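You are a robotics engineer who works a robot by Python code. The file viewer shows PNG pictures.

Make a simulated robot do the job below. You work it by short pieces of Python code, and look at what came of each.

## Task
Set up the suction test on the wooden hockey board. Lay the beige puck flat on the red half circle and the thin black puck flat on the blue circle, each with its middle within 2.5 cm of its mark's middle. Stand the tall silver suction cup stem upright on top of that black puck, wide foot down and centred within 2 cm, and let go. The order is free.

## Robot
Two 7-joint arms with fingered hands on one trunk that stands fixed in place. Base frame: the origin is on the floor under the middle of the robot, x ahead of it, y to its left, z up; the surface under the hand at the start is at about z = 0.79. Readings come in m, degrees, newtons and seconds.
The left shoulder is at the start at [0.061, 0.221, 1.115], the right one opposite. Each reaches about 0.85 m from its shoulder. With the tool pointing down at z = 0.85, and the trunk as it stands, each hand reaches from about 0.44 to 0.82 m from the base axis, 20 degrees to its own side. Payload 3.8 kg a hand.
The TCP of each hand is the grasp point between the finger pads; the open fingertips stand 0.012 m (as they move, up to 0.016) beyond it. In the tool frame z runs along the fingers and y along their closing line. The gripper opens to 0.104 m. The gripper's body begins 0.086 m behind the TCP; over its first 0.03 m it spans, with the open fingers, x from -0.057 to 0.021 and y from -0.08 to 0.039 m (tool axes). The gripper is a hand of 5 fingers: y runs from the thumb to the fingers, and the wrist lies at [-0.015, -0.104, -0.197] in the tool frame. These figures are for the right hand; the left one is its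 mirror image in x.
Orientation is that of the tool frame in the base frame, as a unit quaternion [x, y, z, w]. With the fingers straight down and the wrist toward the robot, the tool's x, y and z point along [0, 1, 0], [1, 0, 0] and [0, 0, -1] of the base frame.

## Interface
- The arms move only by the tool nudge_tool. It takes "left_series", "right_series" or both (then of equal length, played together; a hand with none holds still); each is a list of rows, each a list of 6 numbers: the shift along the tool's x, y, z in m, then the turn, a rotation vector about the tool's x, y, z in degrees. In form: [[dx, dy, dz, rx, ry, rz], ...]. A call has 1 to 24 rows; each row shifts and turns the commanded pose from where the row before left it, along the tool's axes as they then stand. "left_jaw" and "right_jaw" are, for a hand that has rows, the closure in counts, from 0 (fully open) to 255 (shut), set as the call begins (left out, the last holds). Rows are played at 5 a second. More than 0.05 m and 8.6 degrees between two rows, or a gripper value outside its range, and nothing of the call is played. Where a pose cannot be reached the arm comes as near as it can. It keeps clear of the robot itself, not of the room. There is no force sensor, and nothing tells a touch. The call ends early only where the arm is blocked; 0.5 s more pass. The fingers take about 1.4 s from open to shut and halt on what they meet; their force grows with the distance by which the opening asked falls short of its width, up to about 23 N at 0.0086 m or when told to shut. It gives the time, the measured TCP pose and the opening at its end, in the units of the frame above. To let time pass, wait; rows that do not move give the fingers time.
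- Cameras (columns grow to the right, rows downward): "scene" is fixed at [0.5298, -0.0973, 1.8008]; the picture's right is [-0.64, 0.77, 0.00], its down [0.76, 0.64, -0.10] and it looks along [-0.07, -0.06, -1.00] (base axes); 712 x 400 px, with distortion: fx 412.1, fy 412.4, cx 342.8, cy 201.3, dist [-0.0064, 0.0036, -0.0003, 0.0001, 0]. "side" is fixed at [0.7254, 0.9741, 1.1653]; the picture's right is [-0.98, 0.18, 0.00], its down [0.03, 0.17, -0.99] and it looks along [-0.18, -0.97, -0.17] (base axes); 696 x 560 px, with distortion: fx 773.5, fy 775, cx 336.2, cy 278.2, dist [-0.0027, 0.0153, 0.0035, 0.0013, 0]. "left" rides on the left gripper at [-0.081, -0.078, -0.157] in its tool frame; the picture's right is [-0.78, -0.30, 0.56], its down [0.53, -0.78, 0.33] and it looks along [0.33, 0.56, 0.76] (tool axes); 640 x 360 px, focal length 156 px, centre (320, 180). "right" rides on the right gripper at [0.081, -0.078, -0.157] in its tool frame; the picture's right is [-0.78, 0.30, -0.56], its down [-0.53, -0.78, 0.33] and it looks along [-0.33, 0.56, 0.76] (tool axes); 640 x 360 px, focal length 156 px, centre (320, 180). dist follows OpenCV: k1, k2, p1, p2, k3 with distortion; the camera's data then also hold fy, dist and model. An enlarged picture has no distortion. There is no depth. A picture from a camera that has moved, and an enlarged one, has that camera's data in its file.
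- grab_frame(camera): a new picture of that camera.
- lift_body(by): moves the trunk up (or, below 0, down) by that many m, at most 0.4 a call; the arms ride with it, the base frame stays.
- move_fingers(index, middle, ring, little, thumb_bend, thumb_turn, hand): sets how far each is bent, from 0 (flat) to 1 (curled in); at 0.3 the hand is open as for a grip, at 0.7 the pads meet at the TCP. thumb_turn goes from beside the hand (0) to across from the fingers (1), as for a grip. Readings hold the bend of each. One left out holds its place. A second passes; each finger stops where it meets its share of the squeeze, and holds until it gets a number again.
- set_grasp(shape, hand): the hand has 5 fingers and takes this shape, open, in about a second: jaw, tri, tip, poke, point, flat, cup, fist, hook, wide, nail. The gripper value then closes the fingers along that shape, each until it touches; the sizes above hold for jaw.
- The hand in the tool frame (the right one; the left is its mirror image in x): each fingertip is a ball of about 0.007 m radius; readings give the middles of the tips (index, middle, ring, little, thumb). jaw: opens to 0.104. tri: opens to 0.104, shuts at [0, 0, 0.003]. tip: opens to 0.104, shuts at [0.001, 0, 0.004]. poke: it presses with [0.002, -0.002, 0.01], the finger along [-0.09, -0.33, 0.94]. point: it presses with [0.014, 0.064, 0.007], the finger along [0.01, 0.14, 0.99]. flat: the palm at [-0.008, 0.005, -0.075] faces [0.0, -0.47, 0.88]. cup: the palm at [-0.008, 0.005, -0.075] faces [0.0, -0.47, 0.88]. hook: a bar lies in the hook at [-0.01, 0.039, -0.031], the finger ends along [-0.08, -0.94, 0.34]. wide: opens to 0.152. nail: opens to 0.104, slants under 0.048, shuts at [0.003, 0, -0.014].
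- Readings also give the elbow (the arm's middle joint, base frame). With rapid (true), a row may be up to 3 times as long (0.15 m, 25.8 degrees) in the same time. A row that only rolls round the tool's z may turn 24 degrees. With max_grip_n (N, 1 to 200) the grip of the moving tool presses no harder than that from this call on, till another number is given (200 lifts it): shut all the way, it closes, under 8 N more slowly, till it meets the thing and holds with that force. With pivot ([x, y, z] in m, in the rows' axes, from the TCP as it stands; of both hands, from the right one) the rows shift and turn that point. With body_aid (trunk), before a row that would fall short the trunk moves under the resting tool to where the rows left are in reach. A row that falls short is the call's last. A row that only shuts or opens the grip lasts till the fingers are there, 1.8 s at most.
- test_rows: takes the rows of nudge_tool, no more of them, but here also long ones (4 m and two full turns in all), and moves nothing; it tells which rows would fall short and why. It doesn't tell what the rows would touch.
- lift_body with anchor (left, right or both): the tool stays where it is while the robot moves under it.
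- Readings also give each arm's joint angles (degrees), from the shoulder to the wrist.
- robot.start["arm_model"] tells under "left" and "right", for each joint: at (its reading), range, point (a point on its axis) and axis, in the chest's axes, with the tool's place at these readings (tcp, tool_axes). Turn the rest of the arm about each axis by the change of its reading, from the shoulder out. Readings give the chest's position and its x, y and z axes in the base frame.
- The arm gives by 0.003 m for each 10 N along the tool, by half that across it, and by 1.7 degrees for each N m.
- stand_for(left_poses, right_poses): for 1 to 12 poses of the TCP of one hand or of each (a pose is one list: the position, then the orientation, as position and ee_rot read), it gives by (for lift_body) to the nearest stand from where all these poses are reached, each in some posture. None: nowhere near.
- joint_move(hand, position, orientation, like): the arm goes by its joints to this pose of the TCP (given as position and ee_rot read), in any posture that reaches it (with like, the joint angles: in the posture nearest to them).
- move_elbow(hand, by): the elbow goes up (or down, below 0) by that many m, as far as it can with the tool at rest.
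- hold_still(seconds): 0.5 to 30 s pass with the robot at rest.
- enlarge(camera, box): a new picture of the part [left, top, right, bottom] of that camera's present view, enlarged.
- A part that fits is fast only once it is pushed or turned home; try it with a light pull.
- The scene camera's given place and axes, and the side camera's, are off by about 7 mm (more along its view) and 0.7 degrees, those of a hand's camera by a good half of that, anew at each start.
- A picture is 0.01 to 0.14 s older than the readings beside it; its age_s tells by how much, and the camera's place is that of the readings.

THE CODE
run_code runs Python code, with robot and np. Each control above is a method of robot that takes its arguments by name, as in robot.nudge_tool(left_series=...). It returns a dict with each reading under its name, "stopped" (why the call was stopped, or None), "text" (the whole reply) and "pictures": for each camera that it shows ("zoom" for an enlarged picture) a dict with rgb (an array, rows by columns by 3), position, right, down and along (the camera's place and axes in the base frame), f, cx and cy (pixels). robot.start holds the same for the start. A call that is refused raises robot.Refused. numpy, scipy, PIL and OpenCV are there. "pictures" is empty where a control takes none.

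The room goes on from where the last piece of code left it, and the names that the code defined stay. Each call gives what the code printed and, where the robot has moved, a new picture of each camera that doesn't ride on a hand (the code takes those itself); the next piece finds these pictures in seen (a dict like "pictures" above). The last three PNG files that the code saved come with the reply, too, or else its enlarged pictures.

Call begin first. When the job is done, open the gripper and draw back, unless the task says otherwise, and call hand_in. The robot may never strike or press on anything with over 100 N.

Request:
begin()

```text
The code runs in /workdir/runs/start0.
clock: 0.0
left_position: [0.3626, 0.04, 1.0847]
left_ee_rot: [0.707, 0.707, -0.001, 0.0]
left_opening: 0.1036
left_shape: jaw
left_bend: [0.3, 0.3, 0.3, 0.3, 0.3, 0.97]
left_fingertips: [[-0.0052, 0.0584, 0.0033], [0.0109, 0.0588, 0.0038], [0.0281, 0.0601, 0.0003], [0.0433, 0.0575, -0.0196], [-0.0004, -0.0593, 0.0018]]
left_joint angles: [111.1, 34.1, -64.3, 132.2, 80.3, -111.6, 91.4]
left_elbow: [0.3114, 0.3605, 1.1745]
right_position: [0.4229, -0.3988, 1.0111]
right_ee_rot: [0.707, 0.707, 0.0, 0.0]
right_opening: 0.1038
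right_shape: jaw
right_bend: [0.3, 0.3, 0.3, 0.3, 0.3, 0.97]
right_fingertips: [[0.0066, 0.0581, 0.0036], [-0.0101, 0.0598, 0.0044], [-0.028, 0.0592, 0.0001], [-0.0429, 0.0568, -0.0193], [-0.0004, -0.0594, 0.0021]]
right_joint angles: [8.2, 62.1, 35.5, 126.2, 68.7, -97.2, 17.7]
right_elbow: [0.0782, -0.4905, 0.9924]
trunk travel left (down, up): [-0.196, 0.26]
chest position: [0.0208, -0.0007, 1.1217]
chest axes: [[0.9842, -0.0002, -0.1772], [0.0002, 1.0, 0.0001], [0.1772, -0.0001, 0.9842]]
at 0 s; pictures: scene, side
```

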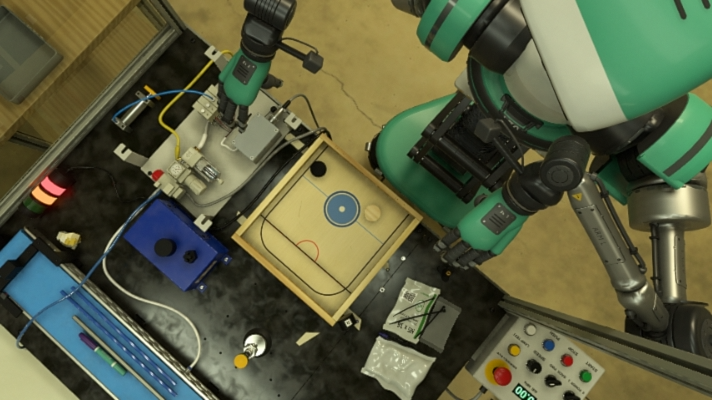

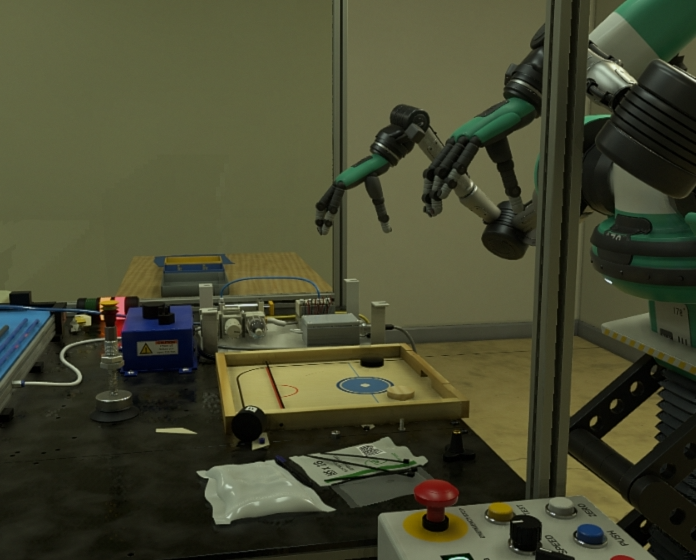

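```python
from PIL import Image
import cv2
def save(p,name,s=1):
    im=Image.fromarray(p['rgb'])
    if s!=1: im=im.resize((int(im.width*s),int(im.height*s)),Image.LANCZOS)
    im.save(name)
print(robot.start.keys())
for k,v in robot.start['pictures'].items():
    print(k,{a:b for a,b in v.items() if a!='rgb'})
z1=robot.enlarge(camera='scene',box=[220,125,440,335])['pictures']['zoom']
z2=robot.enlarge(camera='side',box=[200,320,480,460])['pictures']['zoom']
z3=robot.enlarge(camera='side',box=[50,285,190,435])['pictures']['zoom']
for z in (z1,z2,z3): print(z['rgb'].shape,{a:b for a,b in z.items() if a!='rgb'})
save(z1,'a.png');save(z2,'b.png');save(z3,'c.png')
print(robot.start['arm_model'])
```

```text
dict_keys(['stopped', 'text', 'clock', 'left_position', 'left_ee_rot', 'left_opening', 'left_shape', 'left_bend', 'left_fingertips', 'left_joint angles', 'left_elbow', 'right_position', 'right_ee_rot', 'right_opening', 'right_shape', 'right_bend', 'right_fingertips', 'right_joint angles', 'right_elbow', 'trunk travel left (down, up)', 'chest position', 'chest axes', 'pictures', 'arm_model'])
scene {'position': array([ 0.5298, -0.0973,  1.8008]), 'right': array([-0.6427,  0.7661,  0.    ]), 'down': array([ 0.7625,  0.6397, -0.097 ]), 'along': array([-0.0743, -0.0624, -0.9953]), 'f': 412.1, 'cx': 342.8, 'cy': 201.3, 'fy': 412.4, 'dist': array([-0.0064,  0.0036, -0.0003,  0.0001,  0.    ]), 'model': 'radial', 'age_s': 0.032}
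right {'position': array([ 0.344 , -0.318 ,  1.1695]), 'right': array([ 0.2965, -0.7763,  0.5563]), 'down': array([-0.778 , -0.5341, -0.3307]), 'along': array([ 0.5538, -0.3347, -0.7624]), 'f': 156.3, 'cx': 320.0, 'cy': 180.0, 'age_s': 0.044}
left {'position': array([ 0.2843, -0.0404,  1.2421]), 'right': array([-0.2967, -0.7768, -0.5555]), 'down': array([-0.7774,  0.5343, -0.3319]), 'along': array([ 0.5546,  0.3334, -0.7624]), 'f': 156.3, 'cx': 320.0, 'cy': 180.0, 'age_s': 0.027}
side {'position': array([0.7254, 0.9741, 1.1653]), 'right': array([-0.9828,  0.1849,  0.    ]), 'down': array([ 0.0312,  0.1659, -0.9856]), 'along': array([-0.1822, -0.9687, -0.1688]), 'f': 773.5, 'cx': 336.2, 'cy': 278.2, 'fy': 775.0, 'dist': array([-0.0027,  0.0153,  0.0035,  0.0013,  0.    ]), 'model': 'radial', 'age_s': 0.035}
(398, 712, 3) {'position': array([ 0.5298, -0.0973,  1.8008]), 'right': array([-0.6427,  0.7661,  0.    ]), 'down': array([ 0.7625,  0.6397, -0.097 ]), 'along': array([-0.0743, -0.0624, -0.9953]), 'f': 780.2, 'cx': 380.3, 'cy': 144.3, 'age_s': 0.032}
(562, 696, 3) {'position': array([0.7254, 0.9741, 1.1653]), 'right': array([-0.9828,  0.1849,  0.    ]), 'down': array([ 0.0312,  0.1659, -0.9856]), 'along': array([-0.1822, -0.9687, -0.1688]), 'f': 1923.4, 'cx': 338.7, 'cy': 4.1, 'age_s': 0.035}
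(562, 696, 3) {'position': array([0.7254, 0.9741, 1.1653]), 'right': array([-0.9828,  0.1849,  0.    ]), 'down': array([ 0.0312,  0.1659, -0.9856]), 'along': array([-0.1822, -0.9687, -0.1688]), 'f': 2902.9, 'cx': 1160.0, 'cy': -24.1, 'age_s': 0.035}
{'left': {'at': [111.09, 34.15, -64.25, 132.21, 80.33, -111.61, 91.38], 'range': [[-66.0, 170.0], [-23.0, 147.0], [-147.0, 147.0], [2.0, 144.0], [-164.0, 164.0], [-115.0, 115.0], [-172.0, 172.0]], 'point': [[0.0397, 0.1522, 0.0002], [0.0397, 0.2212, 0.0002], [0.1074, 0.2704, 0.0263], [0.2745, 0.3631, 0.1046], [0.2678, 0.263, 0.1474], [0.2041, 0.0558, 0.1998], [0.2445, 0.0557, 0.1624]], 'axis': [[0.0, -1.0, 0.0001], [-0.3601, 0.0001, 0.9329], [-0.7721, -0.5613, -0.298], [0.5518, -0.3595, -0.7525], [0.2853, 0.9292, -0.2348], [-0.6799, 0.0235, -0.733], [-0.7332, 0.0005, 0.6801]], 'slides': [False, False, False, False, False, False, False], 'tcp': [0.3417, 0.0406, 0.0241], 'tool_axes': [[0.0, 1.0, -0.0009], [0.9843, 0.0002, 0.1763], [0.1763, -0.0008, -0.9843]]}, 'right': {'at': [8.23, 62.09, 35.55, 126.22, 68.71, -97.19, 17.74], 'range': [[-66.0, 170.0], [-23.0, 147.0], [-147.0, 147.0], [2.0, 144.0], [-164.0, 164.0], [-115.0, 115.0], [-172.0, 172.0]], 'point': [[0.0397, -0.152, 0.0002], [0.0397, -0.221, 0.0002], [0.0456, -0.2984, -0.0403], [0.0809, -0.4871, -0.1165], [0.1531, -0.4812, -0.035], [0.2759, -0.4137, 0.1385], [0.3163, -0.4138, 0.1011]], 'axis': [[0.0, -1.0, 0.0001], [-0.9897, 0.0, -0.1434], [0.0671, -0.8837, -0.4632], [-0.6784, -0.3808, 0.6282], [0.5506, 0.3026, 0.778], [0.2068, -0.9524, 0.224], [0.7335, -0.0006, -0.6797]], 'slides': [False, False, False, False, False, False, False], 'tcp': [0.4136, -0.3989, -0.0372], 'tool_axes': [[0.0003, 1.0, -0.0005], [0.9842, -0.0002, 0.1768], [0.1768, -0.0005, -0.9842]]}}
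at 0 s; pictures: a.png, b.png, c.png
```

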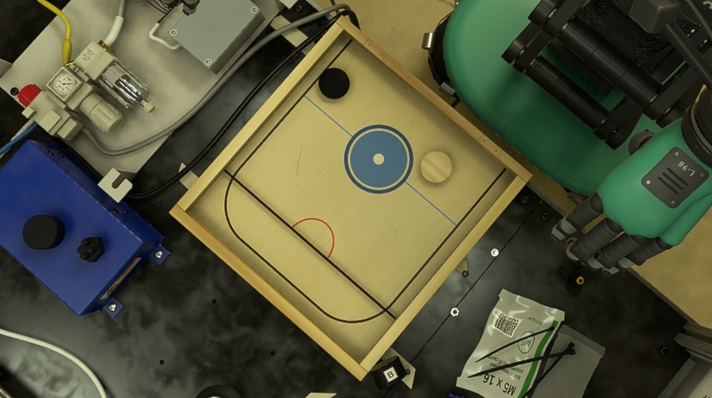

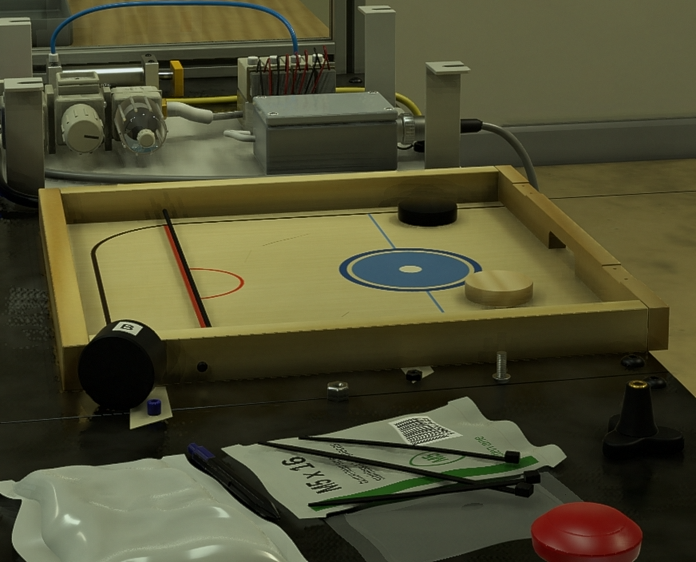

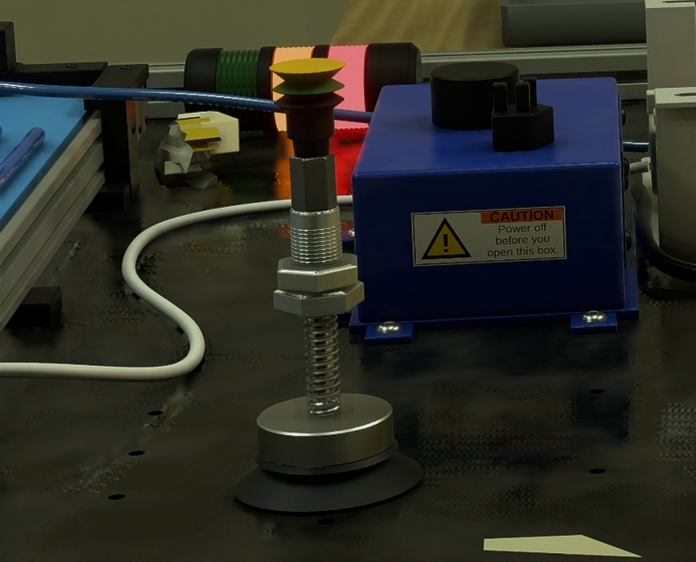

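```python
z1=robot.enlarge(camera='scene',box=[280,150,400,240])['pictures']['zoom']
z2=robot.enlarge(camera='scene',box=[255,215,375,335])['pictures']['zoom']
z3=robot.enlarge(camera='scene',box=[215,305,335,385])['pictures']['zoom']
Z={'s1':z1,'s2':z2,'s3':z3}
for z in (z1,z2,z3): print(z['rgb'].shape,{a:b for a,b in z.items() if a in('f','cx','cy')})
save(z1,'a.png');save(z2,'b.png');save(z3,'c.png')
```

```text
(398, 712, 3) {'f': 1821.3, 'cx': 368.2, 'cy': 226.7}
(398, 712, 3) {'f': 1365.1, 'cx': 448.0, 'cy': -45.5}
(398, 712, 3) {'f': 2041.1, 'cx': 692.3, 'cy': -513.7}
at 0 s; pictures: a.png, b.png, c.png
```

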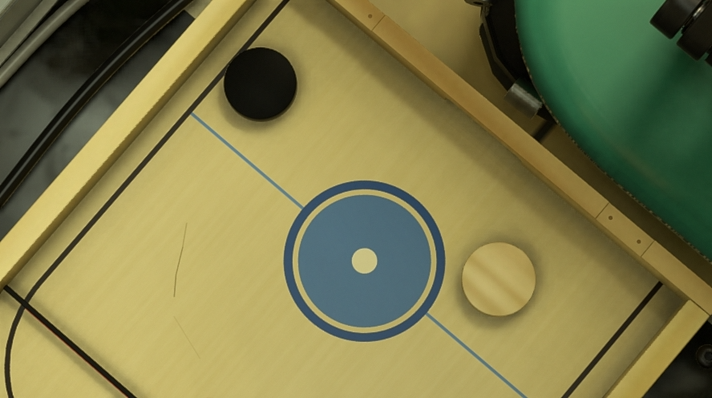

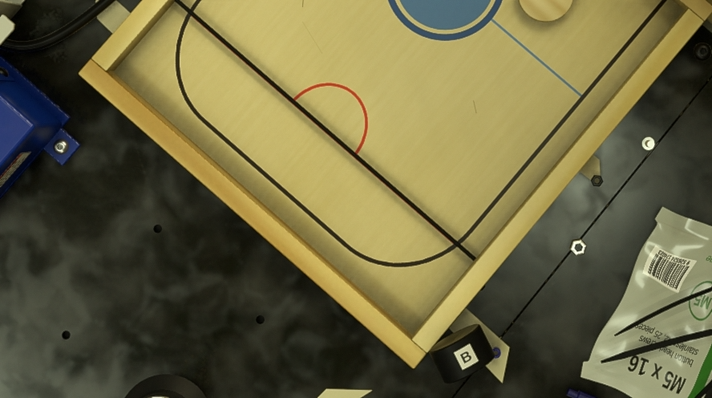

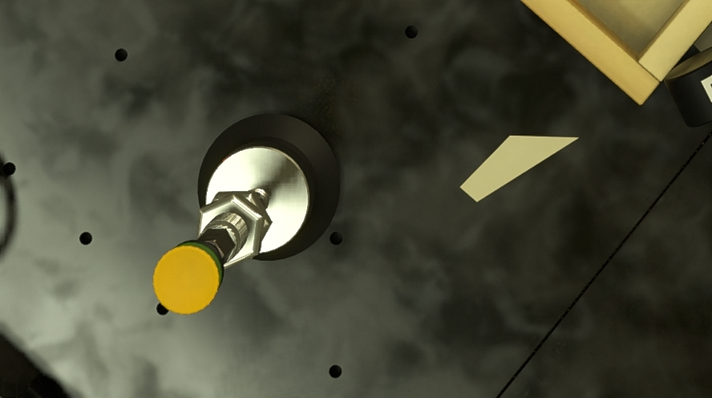

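```python
z1=robot.enlarge(camera='side',box=[325,335,445,415])['pictures']['zoom']
z2=robot.enlarge(camera='side',box=[210,345,330,455])['pictures']['zoom']
Z['d1']=z1;Z['d2']=z2
Z['d3']=robot.enlarge(camera='side',box=[50,295,180,430])['pictures']['zoom']
for z in (z1,z2,Z['d3']): print(z['rgb'].shape,{a:b for a,b in z.items() if a in('f','cx','cy')})
save(z1,'a.png');save(z2,'b.png');save(Z['d3'],'c.png')
```

```text
(562, 696, 3) {'f': 4488.3, 'cx': 65.0, 'cy': -278.8}
(562, 696, 3) {'f': 3967.5, 'cx': 687.5, 'cy': -341.4}
(562, 696, 3) {'f': 3223.5, 'cx': 1270.3, 'cy': -68.4}
at 0 s; pictures: a.png, b.png, c.png
```

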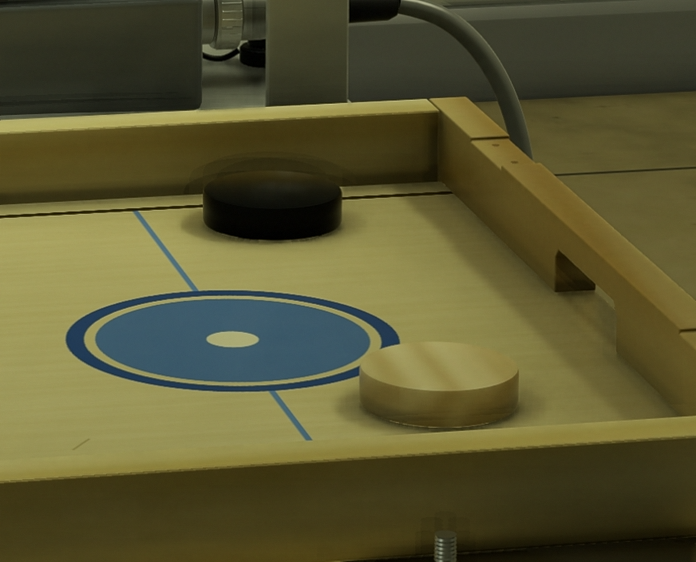

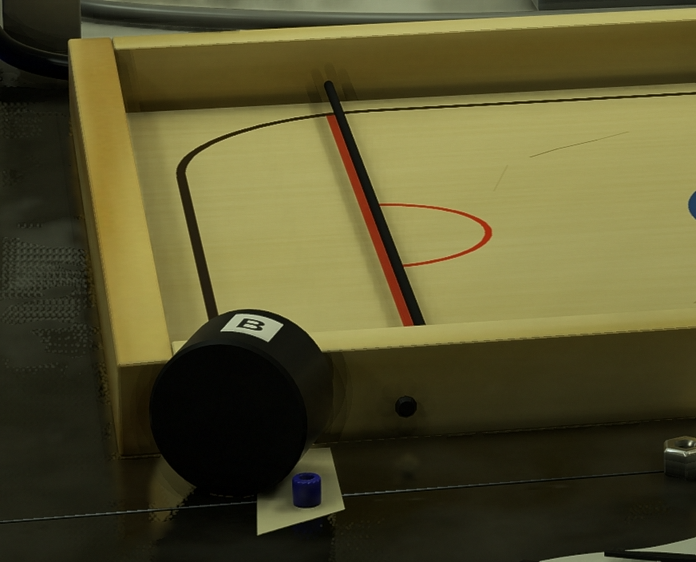

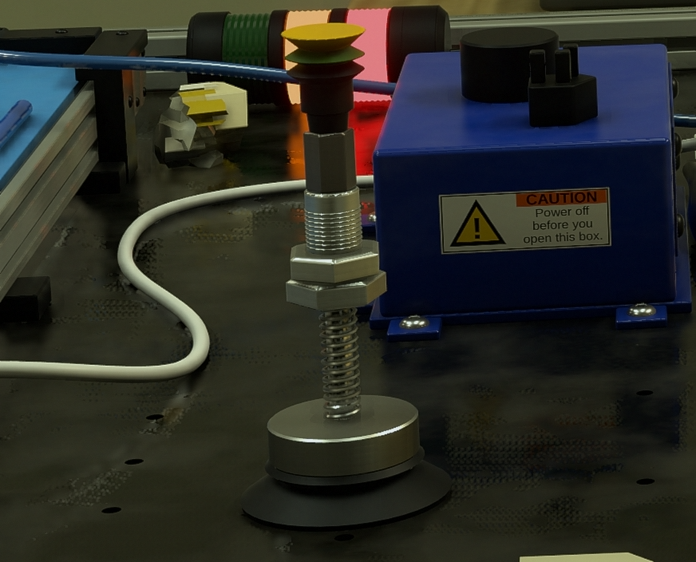

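```python
from scipy.spatial.transform import Rotation as Rot
np.set_printoptions(precision=4,suppress=True)
def ray(p,u,v):
    d=np.array(p['along'])+np.array(p['right'])*(u-p['cx'])/p['f']+np.array(p['down'])*(v-p['cy'])/p.get('fy',p['f'])
    return np.array(p['position']),d/np.linalg.norm(d)
def onz(p,u,v,z):
    o,d=ray(p,u,v); return o+d*(z-o[2])/d[2]
def tri(*rs):
    A=np.zeros((3,3));b=np.zeros(3)
    for o,d in rs:
        M=np.eye(3)-np.outer(d,d);A+=M;b+=M@o
    x=np.linalg.solve(A,b)
    return x,np.array([np.linalg.norm(np.cross(x-o,d)) for o,d in rs])
def proj(p,X):
    r=np.array(X)-p['position'];w=r@p['along']
    return np.array([p['cx']+p['f']*(r@p['right'])/w,p['cy']+p.get('fy',p['f'])*(r@p['down'])/w])
print('blue',tri(ray(Z['s1'],364.5,261),ray(Z['d1'],232.5,339)))
print('beige top',tri(ray(Z['s1'],499,279),ray(Z['d1'],439,366)))
print('black top',tri(ray(Z['s1'],260,83),ray(Z['d1'],272,189)))
print('blue line end',tri(ray(Z['s1'],192,114),ray(Z['d1'],135,211)))
print('stem top',tri(ray(Z['s3'],186.5,279),ray(Z['d3'],323,33)))
print('stem disc top',tri(ray(Z['s3'],257,199),ray(Z['d3'],343,418)))
print('stem foot',tri(ray(Z['s3'],269,187),ray(Z['d3'],347,492)))
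print('board corner',tri(ray(Z['s2'],416,368),ray(Z['d2'],118,367)))
print('board corner2',tri(ray(Z['s2'],79,73),ray(Z['d2'],68,40)))
print('cord far',tri(ray(Z['s2'],176,0),ray(Z['d2'],329,84)))
print('red ends',tri(ray(Z['s2'],295,99),ray(Z['d2'],378,205)),tri(ray(Z['s2'],357,153),ray(Z['d2'],402,266)))
```

```text
blue (array([ 0.4699, -0.1491,  0.8011]), array([0.0011, 0.0011]))
beige top (array([ 0.4307, -0.0861,  0.8112]), array([0.0014, 0.0014]))
black top (array([ 0.4331, -0.256 ,  0.8111]), array([0.0003, 0.0003]))
blue line end (array([ 0.4697, -0.2752,  0.801 ]), array([0.0002, 0.0002]))
stem top (array([ 0.8404, -0.1005,  0.9548]), array([0.0014, 0.0014]))
stem disc top (array([ 0.8404, -0.0996,  0.8238]), array([0.0017, 0.0017]))
stem foot (array([ 0.8404, -0.0989,  0.7982]), array([0.0019, 0.0019]))
board corner (array([0.6919, 0.0112, 0.8219]), array([0.002, 0.002]))
board corner2 (array([ 0.6916, -0.3061,  0.8216]), array([0.0002, 0.0002]))
cord far (array([ 0.6082, -0.2901,  0.8068]), array([0.0004, 0.0004]))
red ends (array([ 0.6059, -0.1772,  0.8004]), array([0.0019, 0.0019])) (array([ 0.6061, -0.1172,  0.8009]), array([0.0024, 0.0024]))
at 0 s; pictures: none, as the robot has not moved
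```

```python
save(robot.start['pictures']['right'],'a.png',2)
for sh in ['tri','tip','nail','jaw']:
    r=robot.set_grasp(shape=sh,hand='right')
    print(sh,r['right_bend'],r['right_fingertips'],r['right_opening'])
def Rtool(pitch=0,yaw=0,roll=0):
    # fingers down; pitch>0 tilts fingers forward; yaw about base z
    R0=np.array([[0,1,0],[1,0,0],[0,0,-1]],float).T
    return Rot.from_euler('z',yaw,degrees=True)*Rot.from_euler('y',-pitch,degrees=True)*Rot.from_matrix(R0)*Rot.from_euler('z',roll,degrees=True)
for pitch in (0,15,30,45):
    q=list(Rtool(pitch).as_quat())
    print(pitch,robot.stand_for(right_poses=[[0.84,-0.1,0.91]+q,[0.84,-0.1,0.98]+q])['text'])
    print(pitch,robot.stand_for(right_poses=[[0.47,-0.15,0.92]+q,[0.47,-0.15,0.98]+q])['text'])
q=list(Rtool(0).as_quat())
print(robot.stand_for(right_poses=[[0.433,-0.256,0.81]+q,[0.47,-0.15,0.81]+q,[0.43,-0.086,0.81]+q,[0.585,-0.15,0.81]+q])['text'])
```

```text
tri [0.31, 0.3, 0.92, 0.92, 0.3, 0.97] [[0.0093, 0.0579, 0.0026], [-0.009, 0.0587, 0.0036], [-0.0249, -0.008, -0.0498], [-0.0368, -0.0089, -0.056], [-0.0004, -0.0594, 0.0021]] 0.1018
tip [0.31, 0.9, 0.95, 0.96, 0.3, 0.97] [[0.0001, 0.0577, 0.0018], [-0.0091, -0.0042, -0.0424], [-0.0252, -0.0069, -0.0545], [-0.0363, -0.0078, -0.0625], [-0.0004, -0.0594, 0.0021]] 0.0977
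nail [0.31, 0.93, 0.95, 0.96, 0.3, 0.97] [[0.0001, 0.0577, 0.0018], [-0.0088, -0.004, -0.0467], [-0.0252, -0.0069, -0.0545], [-0.0363, -0.0078, -0.0625], [-0.0004, -0.0604, 0.0015]] 0.0976
jaw [0.31, 0.34, 0.35, 0.41, 0.3, 0.97] [[0.0065, 0.0591, 0.0021], [-0.011, 0.0539, 0.0037], [-0.0293, 0.0513, 0.0025], [-0.0433, 0.0476, -0.0154], [-0.0004, -0.0604, 0.0015]] 0.0988
0 by: None
0 by: 0.0
15 by: None
15 by: 0.0
30 by: -0.1
30 by: 0.1
45 by: -0.1
45 by: 0.1
by: 0.0
at 4 s; pictures: scene, side, a.png
```

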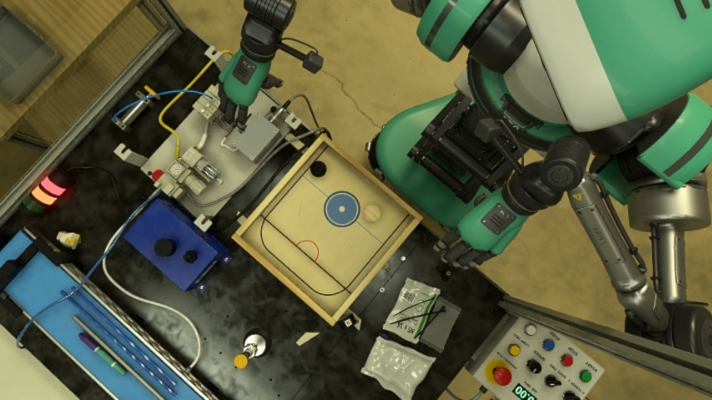

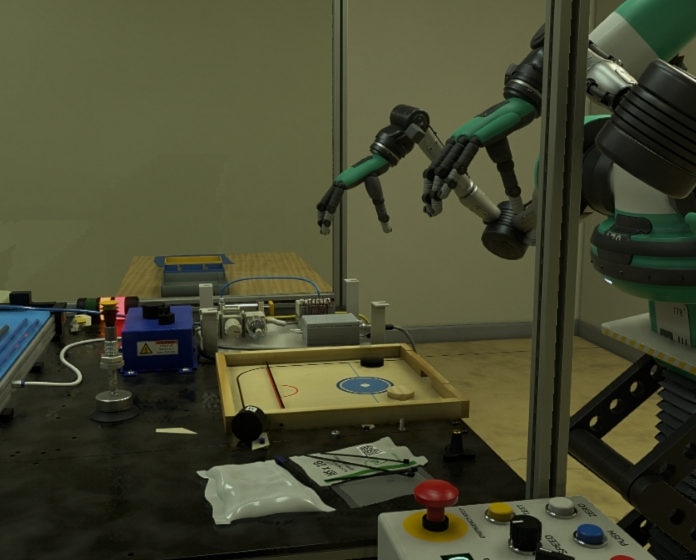

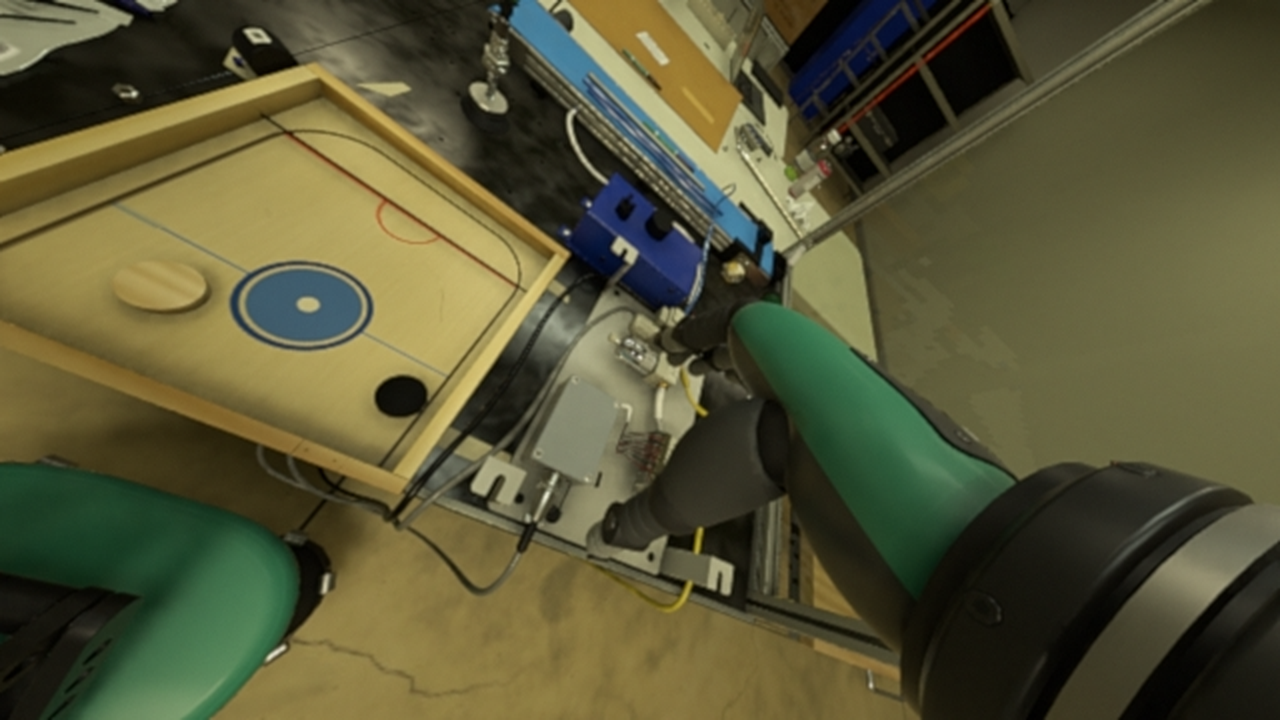

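```python
save(robot.start['pictures']['left'],'a.png',2)
z1=robot.enlarge(camera='scene',box=[430,120,712,400])['pictures']['zoom'];save(z1,'b.png',1.5)
z2=robot.enlarge(camera='scene',box=[90,0,360,230])['pictures']['zoom'];save(z2,'c.png',1.5)
Z['s4']=z1;Z['s5']=z2
S=robot.start['pictures']
for u,v in [(526,495),(545,495),(565,495),(548,5),(590,5)]:
    o,d=ray(S['side'],u,v); print(u,v,[o+d*(y-o[1])/d[1] for y in (0.27,0.31)])
print(onz(S['scene'],503,300,0.795),onz(S['scene'],500,308,0.795),onz(S['scene'],505,293,0.795))
```

```text
526 495 [array([0.3925, 0.27  , 0.8084]), array([0.4114, 0.31  , 0.8287])]
545 495 [array([0.3713, 0.27  , 0.8065]), array([0.3914, 0.31  , 0.8269])]
565 495 [array([0.3487, 0.27  , 0.8046]), array([0.3701, 0.31  , 0.825 ])]
548 5 [array([0.3921, 0.27  , 1.2941]), array([0.411 , 0.31  , 1.2868])]
590 5 [array([0.3497, 0.27  , 1.2954]), array([0.3711, 0.31  , 1.288 ])]
[0.3899 0.2864 0.795 ] [0.4094 0.2924 0.795 ] [0.3738 0.2799 0.795 ]
at 4 s; pictures: a.png, b.png, c.png
```

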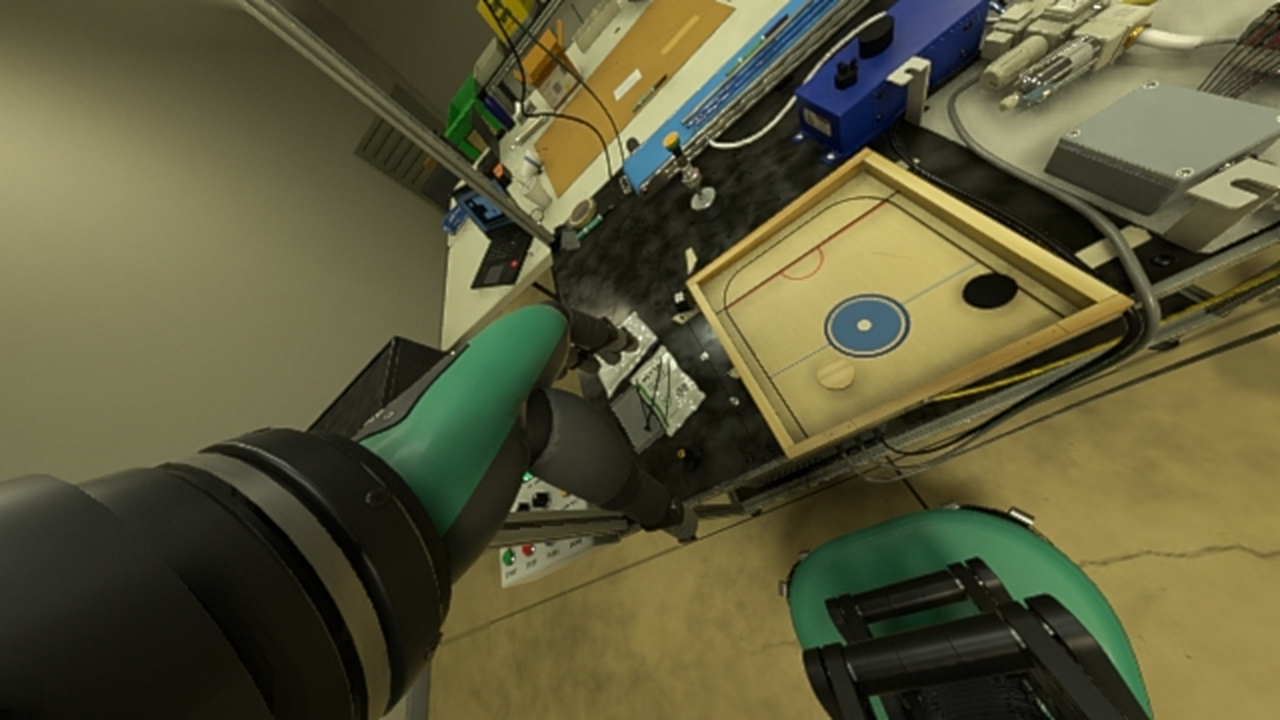

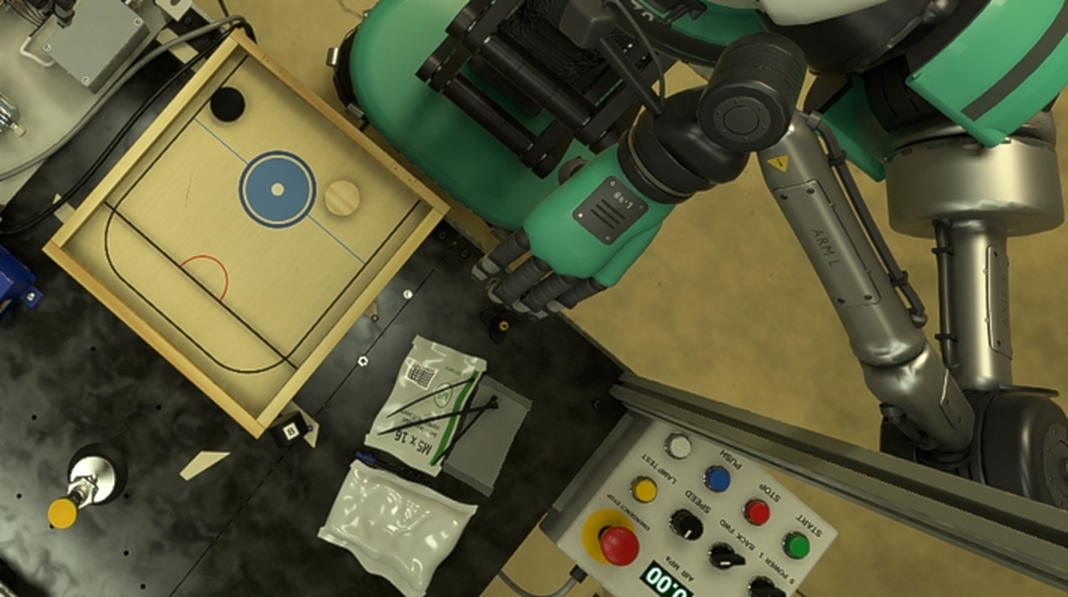

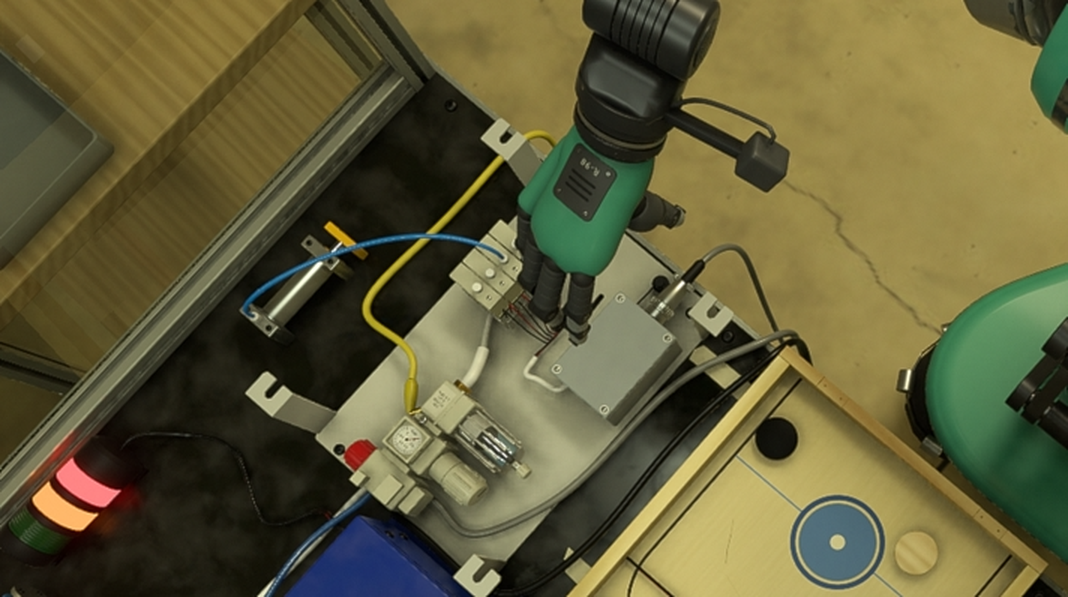

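```python
AM=robot.start['arm_model']
last=r
def fk(hand,q,rd=None):
    rd=rd or last
    m=AM[hand];C=np.array(rd['chest axes']).T;c=np.array(rd['chest position'])
    R=np.eye(3);t=np.zeros(3);pts=[]
    for i in range(7):
        p=np.array(m['point'][i]);a=np.array(m['axis'][i]);a=a/np.linalg.norm(a)
        pts.append(R@p+t)
        Ri=Rot.from_rotvec(a*np.radians(q[i]-m['at'][i])).as_matrix()
        t=R@(p-Ri@p)+t;R=R@Ri
    tcp=R@np.array(m['tcp'])+t;Rt=R@np.array(m['tool_axes']).T
    return C@tcp+c,Rot.from_matrix(C@Rt),np.array([C@p+c for p in pts])
for h in('left','right'):
    p,R,pts=fk(h,last[h+'_joint angles']);print(p,R.as_quat(),pts)
from scipy.optimize import least_squares
def ik(hand,pos,R,q0,rd=None,w=0.002):
    lo,hi=np.array(AM[hand]['range']).T
    def f(q):
        p,Rq,_=fk(hand,q,rd)
        return np.r_[(p-pos)*100,(Rq*R.inv()).as_rotvec()*20,(q-q0)*w]
    s=least_squares(f,np.clip(q0,lo+2.1,hi-2.1),bounds=(lo+2,hi-2))
    return s.x,np.linalg.norm(s.fun[:3])/100,np.degrees(np.linalg.norm(s.fun[3:6])/20)
def segd(a,b,P=np.array([0.39,0.30])):
    a=a[:2];b=b[:2];t=np.clip((P-a)@(b-a)/((b-a)@(b-a)+1e-9),0,1);return np.linalg.norm(a+t*(b-a)-P)
q0=np.array(last['left_joint angles'])
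for q in ([111,34,-64,132,80,-111,91],[111,50,-64,132,80,-111,91],[111,65,-64,132,80,-111,91],[111,80,-64,132,80,-111,91],[90,60,-64,132,80,-111,91],[60,70,-50,130,80,-100,60],[8,62,35,126,68,-97,18],[8,62,-35,126,68,-97,18]):
    p,R,pts=fk('left',q);print(q,p,R.as_matrix()[:,2],'el',pts[3],'wr',pts[5],segd(pts[3],pts[5]),segd(pts[5],p))
```

```text
[0.3614 0.0396 1.0847] [ 0.7071  0.7071 -0.0004 -0.0001] [[0.0599 0.1515 1.1149]
 [0.0599 0.2205 1.1149]
 [0.1312 0.2696 1.1286]
 [0.3096 0.3622 1.1761]
 [0.3106 0.262  1.2193]
 [0.2571 0.0548 1.282 ]
 [0.2902 0.0547 1.238 ]]
[ 0.4212 -0.3996  1.0113] [ 0.707   0.7072 -0.001  -0.0003] [[ 0.0599 -0.1527  1.1148]
 [ 0.0599 -0.2217  1.1148]
 [ 0.0585 -0.2991  1.0739]
 [ 0.0797 -0.4878  0.9927]
 [ 0.1653 -0.4819  1.06  ]
 [ 0.3171 -0.4144  1.2088]
 [ 0.3502 -0.4145  1.1647]]
[111, 34, -64, 132, 80, -111, 91] [0.3625 0.0366 1.0868] [ 0.0038 -0.0112 -0.9999] el [0.3099 0.3618 1.1758] wr [0.2575 0.055  1.2834] 0.08935366639193369 0.2641642883451417
[111, 50, -64, 132, 80, -111, 91] [0.4012 0.1242 1.0941] [ 0.0138 -0.0614 -0.998 ] el [0.2619 0.4271 1.1667] wr [0.2937 0.1236 1.2903] 0.11416367711859184 0.17582705400274193
[111, 65, -64, 132, 80, -111, 91] [0.4146 0.2133 1.0967] [ 0.0352 -0.1043 -0.9939] el [0.2024 0.4739 1.1553] wr [0.3096 0.1948 1.2933] 0.11279051053928008 0.08967049672811025
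[111, 80, -64, 132, 80, -111, 91] [0.4049 0.3028 1.0948] [ 0.0668 -0.14   -0.9879] el [0.133  0.5035 1.1421] wr [0.3068 0.2678 1.2928] 0.08923273561982116 0.002353788675065256
[90, 60, -64, 132, 80, -111, 91] [0.3826 0.1832 0.9711] [-0.3317 -0.0907 -0.939 ] el [0.2286 0.4601 1.0977] wr [0.3537 0.1706 1.1926] 0.08464666345514349 0.11699718526600408
[60, 70, -50, 130, 80, -100, 60] [0.3447 0.2257 0.8789] [-0.5917 -0.0415 -0.8051] el [0.1647 0.4872 1.0512] wr [0.3763 0.2395 1.0999] 0.0497220512658381 0.0620293860894733
[8, 62, 35, 126, 68, -97, 18] [0.4225 0.3997 1.0073] [-0.0075  0.0015 -1.    ] el [0.0794 0.4863 0.9919] wr [0.3193 0.4133 1.2053] 0.13355077692128403 0.10308506521985228
[8, 62, -35, 126, 68, -97, 18] [0.1713 0.2375 0.7118] [-0.8371  0.2604 -0.4811] el [0.0783 0.4704 0.962 ] wr [0.3072 0.2451 0.8893] 0.09929687121917642 0.09929687121917642
at 4 s; pictures: none, as the robot has not moved
```

```python
def show(r,h='right'):
    global last
    last=r
    print('t',r['clock'],'stopped',r['stopped'],'| pos',r[h+'_position'],'rot',r[h+'_ee_rot'],'open',r[h+'_opening'],'\n  q',r[h+'_joint angles'],'el',r[h+'_elbow'],'chest',r['chest position'],'Lel',r['left_elbow'])
    return r
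CMD={h:(np.array(last[h+'_position']),Rot.from_quat(last[h+'_ee_rot'])) for h in('left','right')}
def sync(h='right'):
    CMD[h]=(np.array(last[h+'_position']),Rot.from_quat(last[h+'_ee_rot']))
def mkrows(p0,R0,p1,R1,step=0.03,astep=6):
    rv=(R0.inv()*R1).as_rotvec()
    n=int(max(1,np.ceil(np.linalg.norm(p1-p0)/step),np.ceil(np.degrees(np.linalg.norm(rv))/astep)))
    rows=[];R=R0
    for i in range(n):
        rows.append([float(x) for x in np.r_[R.inv().apply((p1-p0)/n),np.degrees(rv/n)]])
        R=R*Rot.from_rotvec(rv/n)
    return rows
def test(pos,R=None,h='right',step=0.045,astep=8):
    p0,R0=CMD[h];R=R or R0
    rows=mkrows(p0,R0,np.array(pos,float),R,step,astep)
    return robot.test_rows(**{h+'_series':rows})
def go(pos,R=None,h='right',step=0.03,astep=6,**kw):
    p0,R0=CMD[h];R=R0 if R is None else R;pos=np.array(pos,float)
    rows=mkrows(p0,R0,pos,R,step,astep)
    for i in range(0,len(rows),24):
        r=robot.nudge_tool(**{h+'_series':rows[i:i+24]},**kw)
        if r['stopped']: break
    show(r,h)
    e=np.array(r[h+'_position'])-pos;ea=np.degrees((Rot.from_quat(r[h+'_ee_rot'])*R.inv()).magnitude())
    print('  err',e,round(ea,2))
    CMD[h]=(pos,R)
    if r['stopped']: print(r['text'][:600]);sync(h);raise RuntimeError('stopped')
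    return r
r=show(robot.move_elbow(hand='left',by=0.06),'left')
print(r['text'])
p,R,pts=fk('left',r['left_joint angles']);print(pts[3],pts[5],segd(pts[3],pts[5]))
```

```text
t 4.9 stopped None | pos [0.3627, 0.0399, 1.0848] rot [0.707, 0.707, -0.001, 0.0] open 0.1036 
  q [127.1, 38.4, -77.4, 132.0, 88.1, -99.9, 92.6] el [0.2808, 0.3799, 1.2313] chest [0.0218, 0.0005, 1.1189] Lel [0.2808, 0.3799, 1.2313]
clock: 4.9
left_position: [0.3627, 0.0399, 1.0848]
left_ee_rot: [0.707, 0.707, -0.001, 0.0]
left_opening: 0.1036
left_shape: jaw
left_bend: [0.3, 0.3, 0.3, 0.3, 0.3, 0.97]
left_fingertips: [[-0.0052, 0.0584, 0.0033], [0.0109, 0.0588, 0.0038], [0.0281, 0.0601, 0.0003], [0.0433, 0.0575, -0.0196], [-0.0004, -0.0593, 0.0018]]
left_joint angles: [127.1, 38.4, -77.4, 132.0, 88.1, -99.9, 92.6]
left_elbow: [0.2808, 0.3799, 1.2313]
right_position: [0.4227, -0.3987, 1.0115]
right_ee_rot: [0.707, 0.707, 0.0, 0.0]
right_opening: 0.1013
right_shape: jaw
right_bend: [0.31, 0.3, 0.3, 0.34, 0.33, 0.97]
right_fingertips: [[0.0065, 0.0591, 0.0021], [-0.0115, 0.0589, 0.0047], [-0.0278, 0.0594, -0.0001], [-0.0431, 0.0537, -0.0171], [-0.0001, -0.0594, 0.0016]]
right_joint angles: [8.4, 62.5, 35.9, 126.2, 69.3, -97.4, 18.0]
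right_elbow: [0.0843, -0.4909, 0.9935]
trunk travel left (down, up): [-0.196, 0.26]
chest position: [0.0218, 0.0005, 1.1189]
chest axes: [[0.9836, 0.0, -0.1804], [0.0, 1.0, 0.0], [0.1804, 0.0, 0.9836]]
[0.2784 0.3805 1.2287] [0.257  0.0563 1.2823] 0.11663972483178683
at 5 s; pictures: scene, side
```

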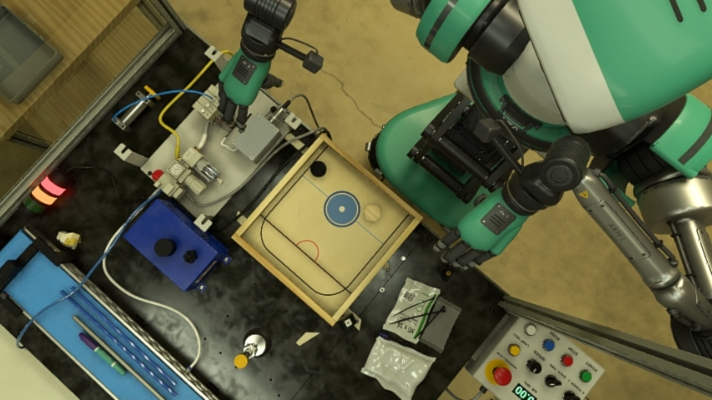

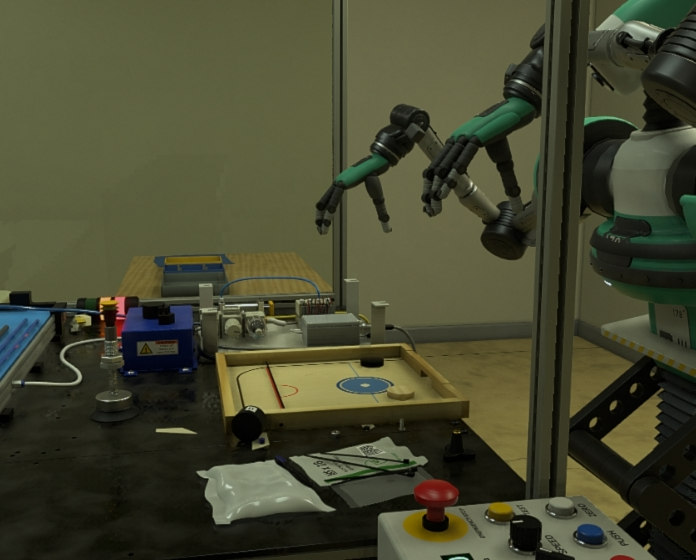

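```python
sync('left');sync('right')
show(robot.set_grasp(shape='tri',hand='right'))
print(test([0.46,-0.23,0.98],Rtool(0,20))['text'])
go([0.46,-0.23,0.98],Rtool(0,20))
go([0.46,-0.23,0.90])
def jaw(c,h='right',n=1,**kw):
    r=robot.nudge_tool(**{h+'_series':[[0]*6]*n,h+'_jaw':int(c)},**kw)
    global last; last=r
    print('jaw',c,'open',r[h+'_opening'],'bend',r[h+'_bend'],'\n  ',r[h+'_fingertips'],r['stopped'])
    return r
for c in (60,100,130,160):
    jaw(c,n=4)
```

```text
t 5.8 stopped None | pos [0.4228, -0.3988, 1.011] rot [0.707, 0.707, 0.0, 0.0] open 0.1014 
  q [8.4, 62.5, 35.9, 126.2, 69.2, -97.4, 17.9] el [0.0805, -0.4898, 0.992] chest [0.0218, 0.0004, 1.1189] Lel [0.2808, 0.3799, 1.2313]
every row is in reach
right fingertips at the last pose, as now bent (base frame): [[0.512, -0.202, 0.977], [0.518, -0.219, 0.976], [0.46, -0.256, 1.031], [0.463, -0.267, 1.037], [0.404, -0.25, 0.978]]
t 7.6 stopped None | pos [0.4589, -0.2304, 0.98] rot [0.576, 0.817, 0.0, 0.0] open 0.1013 
  q [45.0, 65.3, -17.1, 130.0, 68.7, -85.4, 26.6] el [0.1571, -0.4822, 1.023] chest [0.0211, -0.0004, 1.1232] Lel [0.2783, 0.3806, 1.2345]
  err [-0.0011 -0.0004  0.    ] 0.37
t 8.9 stopped None | pos [0.4596, -0.2314, 0.9013] rot [0.574, 0.819, 0.0, -0.001] open 0.1013 
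  q [30.0, 68.6, -17.7, 131.0, 60.6, -72.3, 26.4] el [0.1281, -0.4906, 1.0164] chest [0.0215, -0.0003, 1.1231] Lel [0.2783, 0.3806, 1.2345]
  err [-0.0004 -0.0014  0.0013] 0.12
jaw 60 open 0.0785 bend [0.39, 0.4, 0.95, 0.96, 0.4, 0.99] 
   [[0.0092, 0.0465, 0.0041], [-0.0089, 0.0473, 0.0042], [-0.0252, -0.0074, -0.0551], [-0.0355, -0.0084, -0.0622], [0.0002, -0.0471, 0.0026]] None
jaw 100 open 0.0637 bend [0.45, 0.45, 0.95, 0.96, 0.46, 0.99] 
   [[0.009, 0.0386, 0.0042], [-0.0097, 0.0393, 0.0041], [-0.0252, -0.0074, -0.0551], [-0.0355, -0.0084, -0.0622], [0.0001, -0.0404, 0.0029]] None
jaw 130 open 0.0506 bend [0.51, 0.51, 0.95, 0.96, 0.51, 1.0] 
   [[0.0091, 0.0322, 0.0036], [-0.0088, 0.032, 0.004], [-0.0252, -0.0074, -0.0551], [-0.0355, -0.0084, -0.0622], [-0.0006, -0.0331, 0.003]] None
jaw 160 open 0.0388 bend [0.55, 0.55, 0.95, 0.96, 0.55, 1.0] 
   [[0.009, 0.0259, 0.0043], [-0.0097, 0.0255, 0.004], [-0.0252, -0.0074, -0.0551], [-0.0355, -0.0084, -0.0622], [0.0006, -0.0271, 0.0031]] None
at 15 s; pictures: scene, side
```

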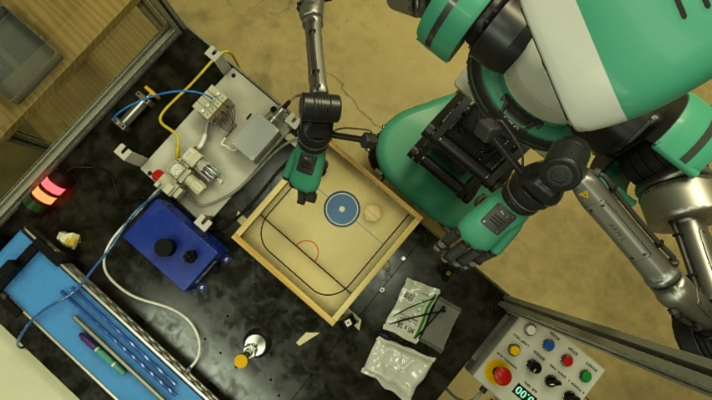

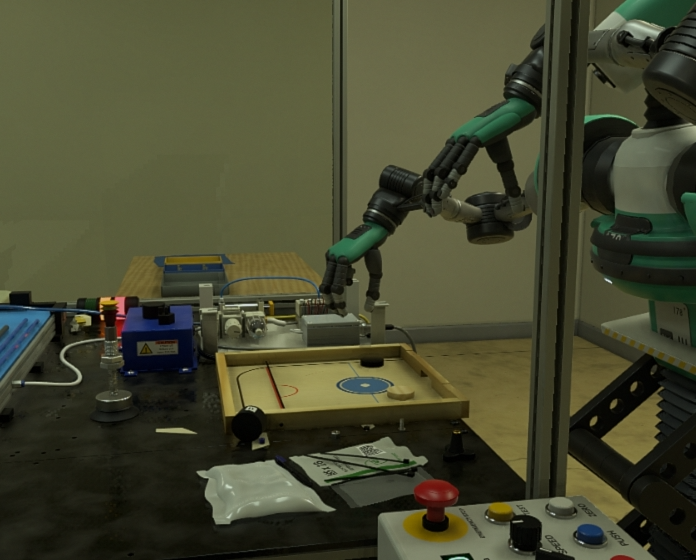

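```python
from PIL import ImageDraw
def tips(h='right',rd=None):
    rd=rd or last
    return np.array(rd[h+'_position'])+Rot.from_quat(rd[h+'_ee_rot']).apply(np.array(rd[h+'_fingertips']))
def zoom(cam,box): return robot.enlarge(camera=cam,box=[int(b) for b in box])['pictures']['zoom']
def frame(cam): return robot.grab_frame(camera=cam)['pictures'][cam]
def zat(cam,X,w,h=None):
    p=frame(cam) if cam in('left','right') else S[cam]
    u,v=proj(p,X);h=h or w*p['rgb'].shape[0]/p['rgb'].shape[1]
    H,W=p['rgb'].shape[:2]
    l=np.clip(u-w/2,0,W-w);t=np.clip(v-h/2,0,H-h)
    return zoom(cam,[l,t,l+w,t+h])
def over(p,name,pts=(),rad=0.007,circ=(),s=1.5):
    im=Image.fromarray(p['rgb']);im=im.resize((int(im.width*s),int(im.height*s)),Image.LANCZOS);d=ImageDraw.Draw(im)
    for X in pts:
        u,v=(proj(p,X)+0.0)*s;rr=rad*p['f']/((X-p['position'])@p['along'])*s
        d.ellipse([u-rr,v-rr,u+rr,v+rr],outline=(255,0,255))
    for c,r_ in circ:
        P=[tuple(proj(p,np.array(c)+r_*np.array([np.cos(a),np.sin(a),0]))*s) for a in np.linspace(0,2*np.pi,49)]
        d.line(P,fill=(0,255,255))
    im.save(name)
T=tips()[[0,1,4]];print(T)
circs=[([0.4331,-0.256,0.811],0.02),([0.4307,-0.0861,0.811],0.02),([0.4699,-0.1491,0.801],0.044)]
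z=zat('side',T.mean(0),116);over(z,'a.png',T)
z=zat('left',T.mean(0)-[0,0,0.03],130);over(z,'b.png',T,circ=circs)
z=frame('right');over(z,'c.png',T,circ=circs,s=2)
Z['r1']=z
```

```text
[[ 0.4811 -0.2141  0.8972]
 [ 0.4871 -0.2318  0.8976]
 [ 0.4341 -0.2401  0.8985]]
at 15 s; pictures: a.png, b.png, c.png
```

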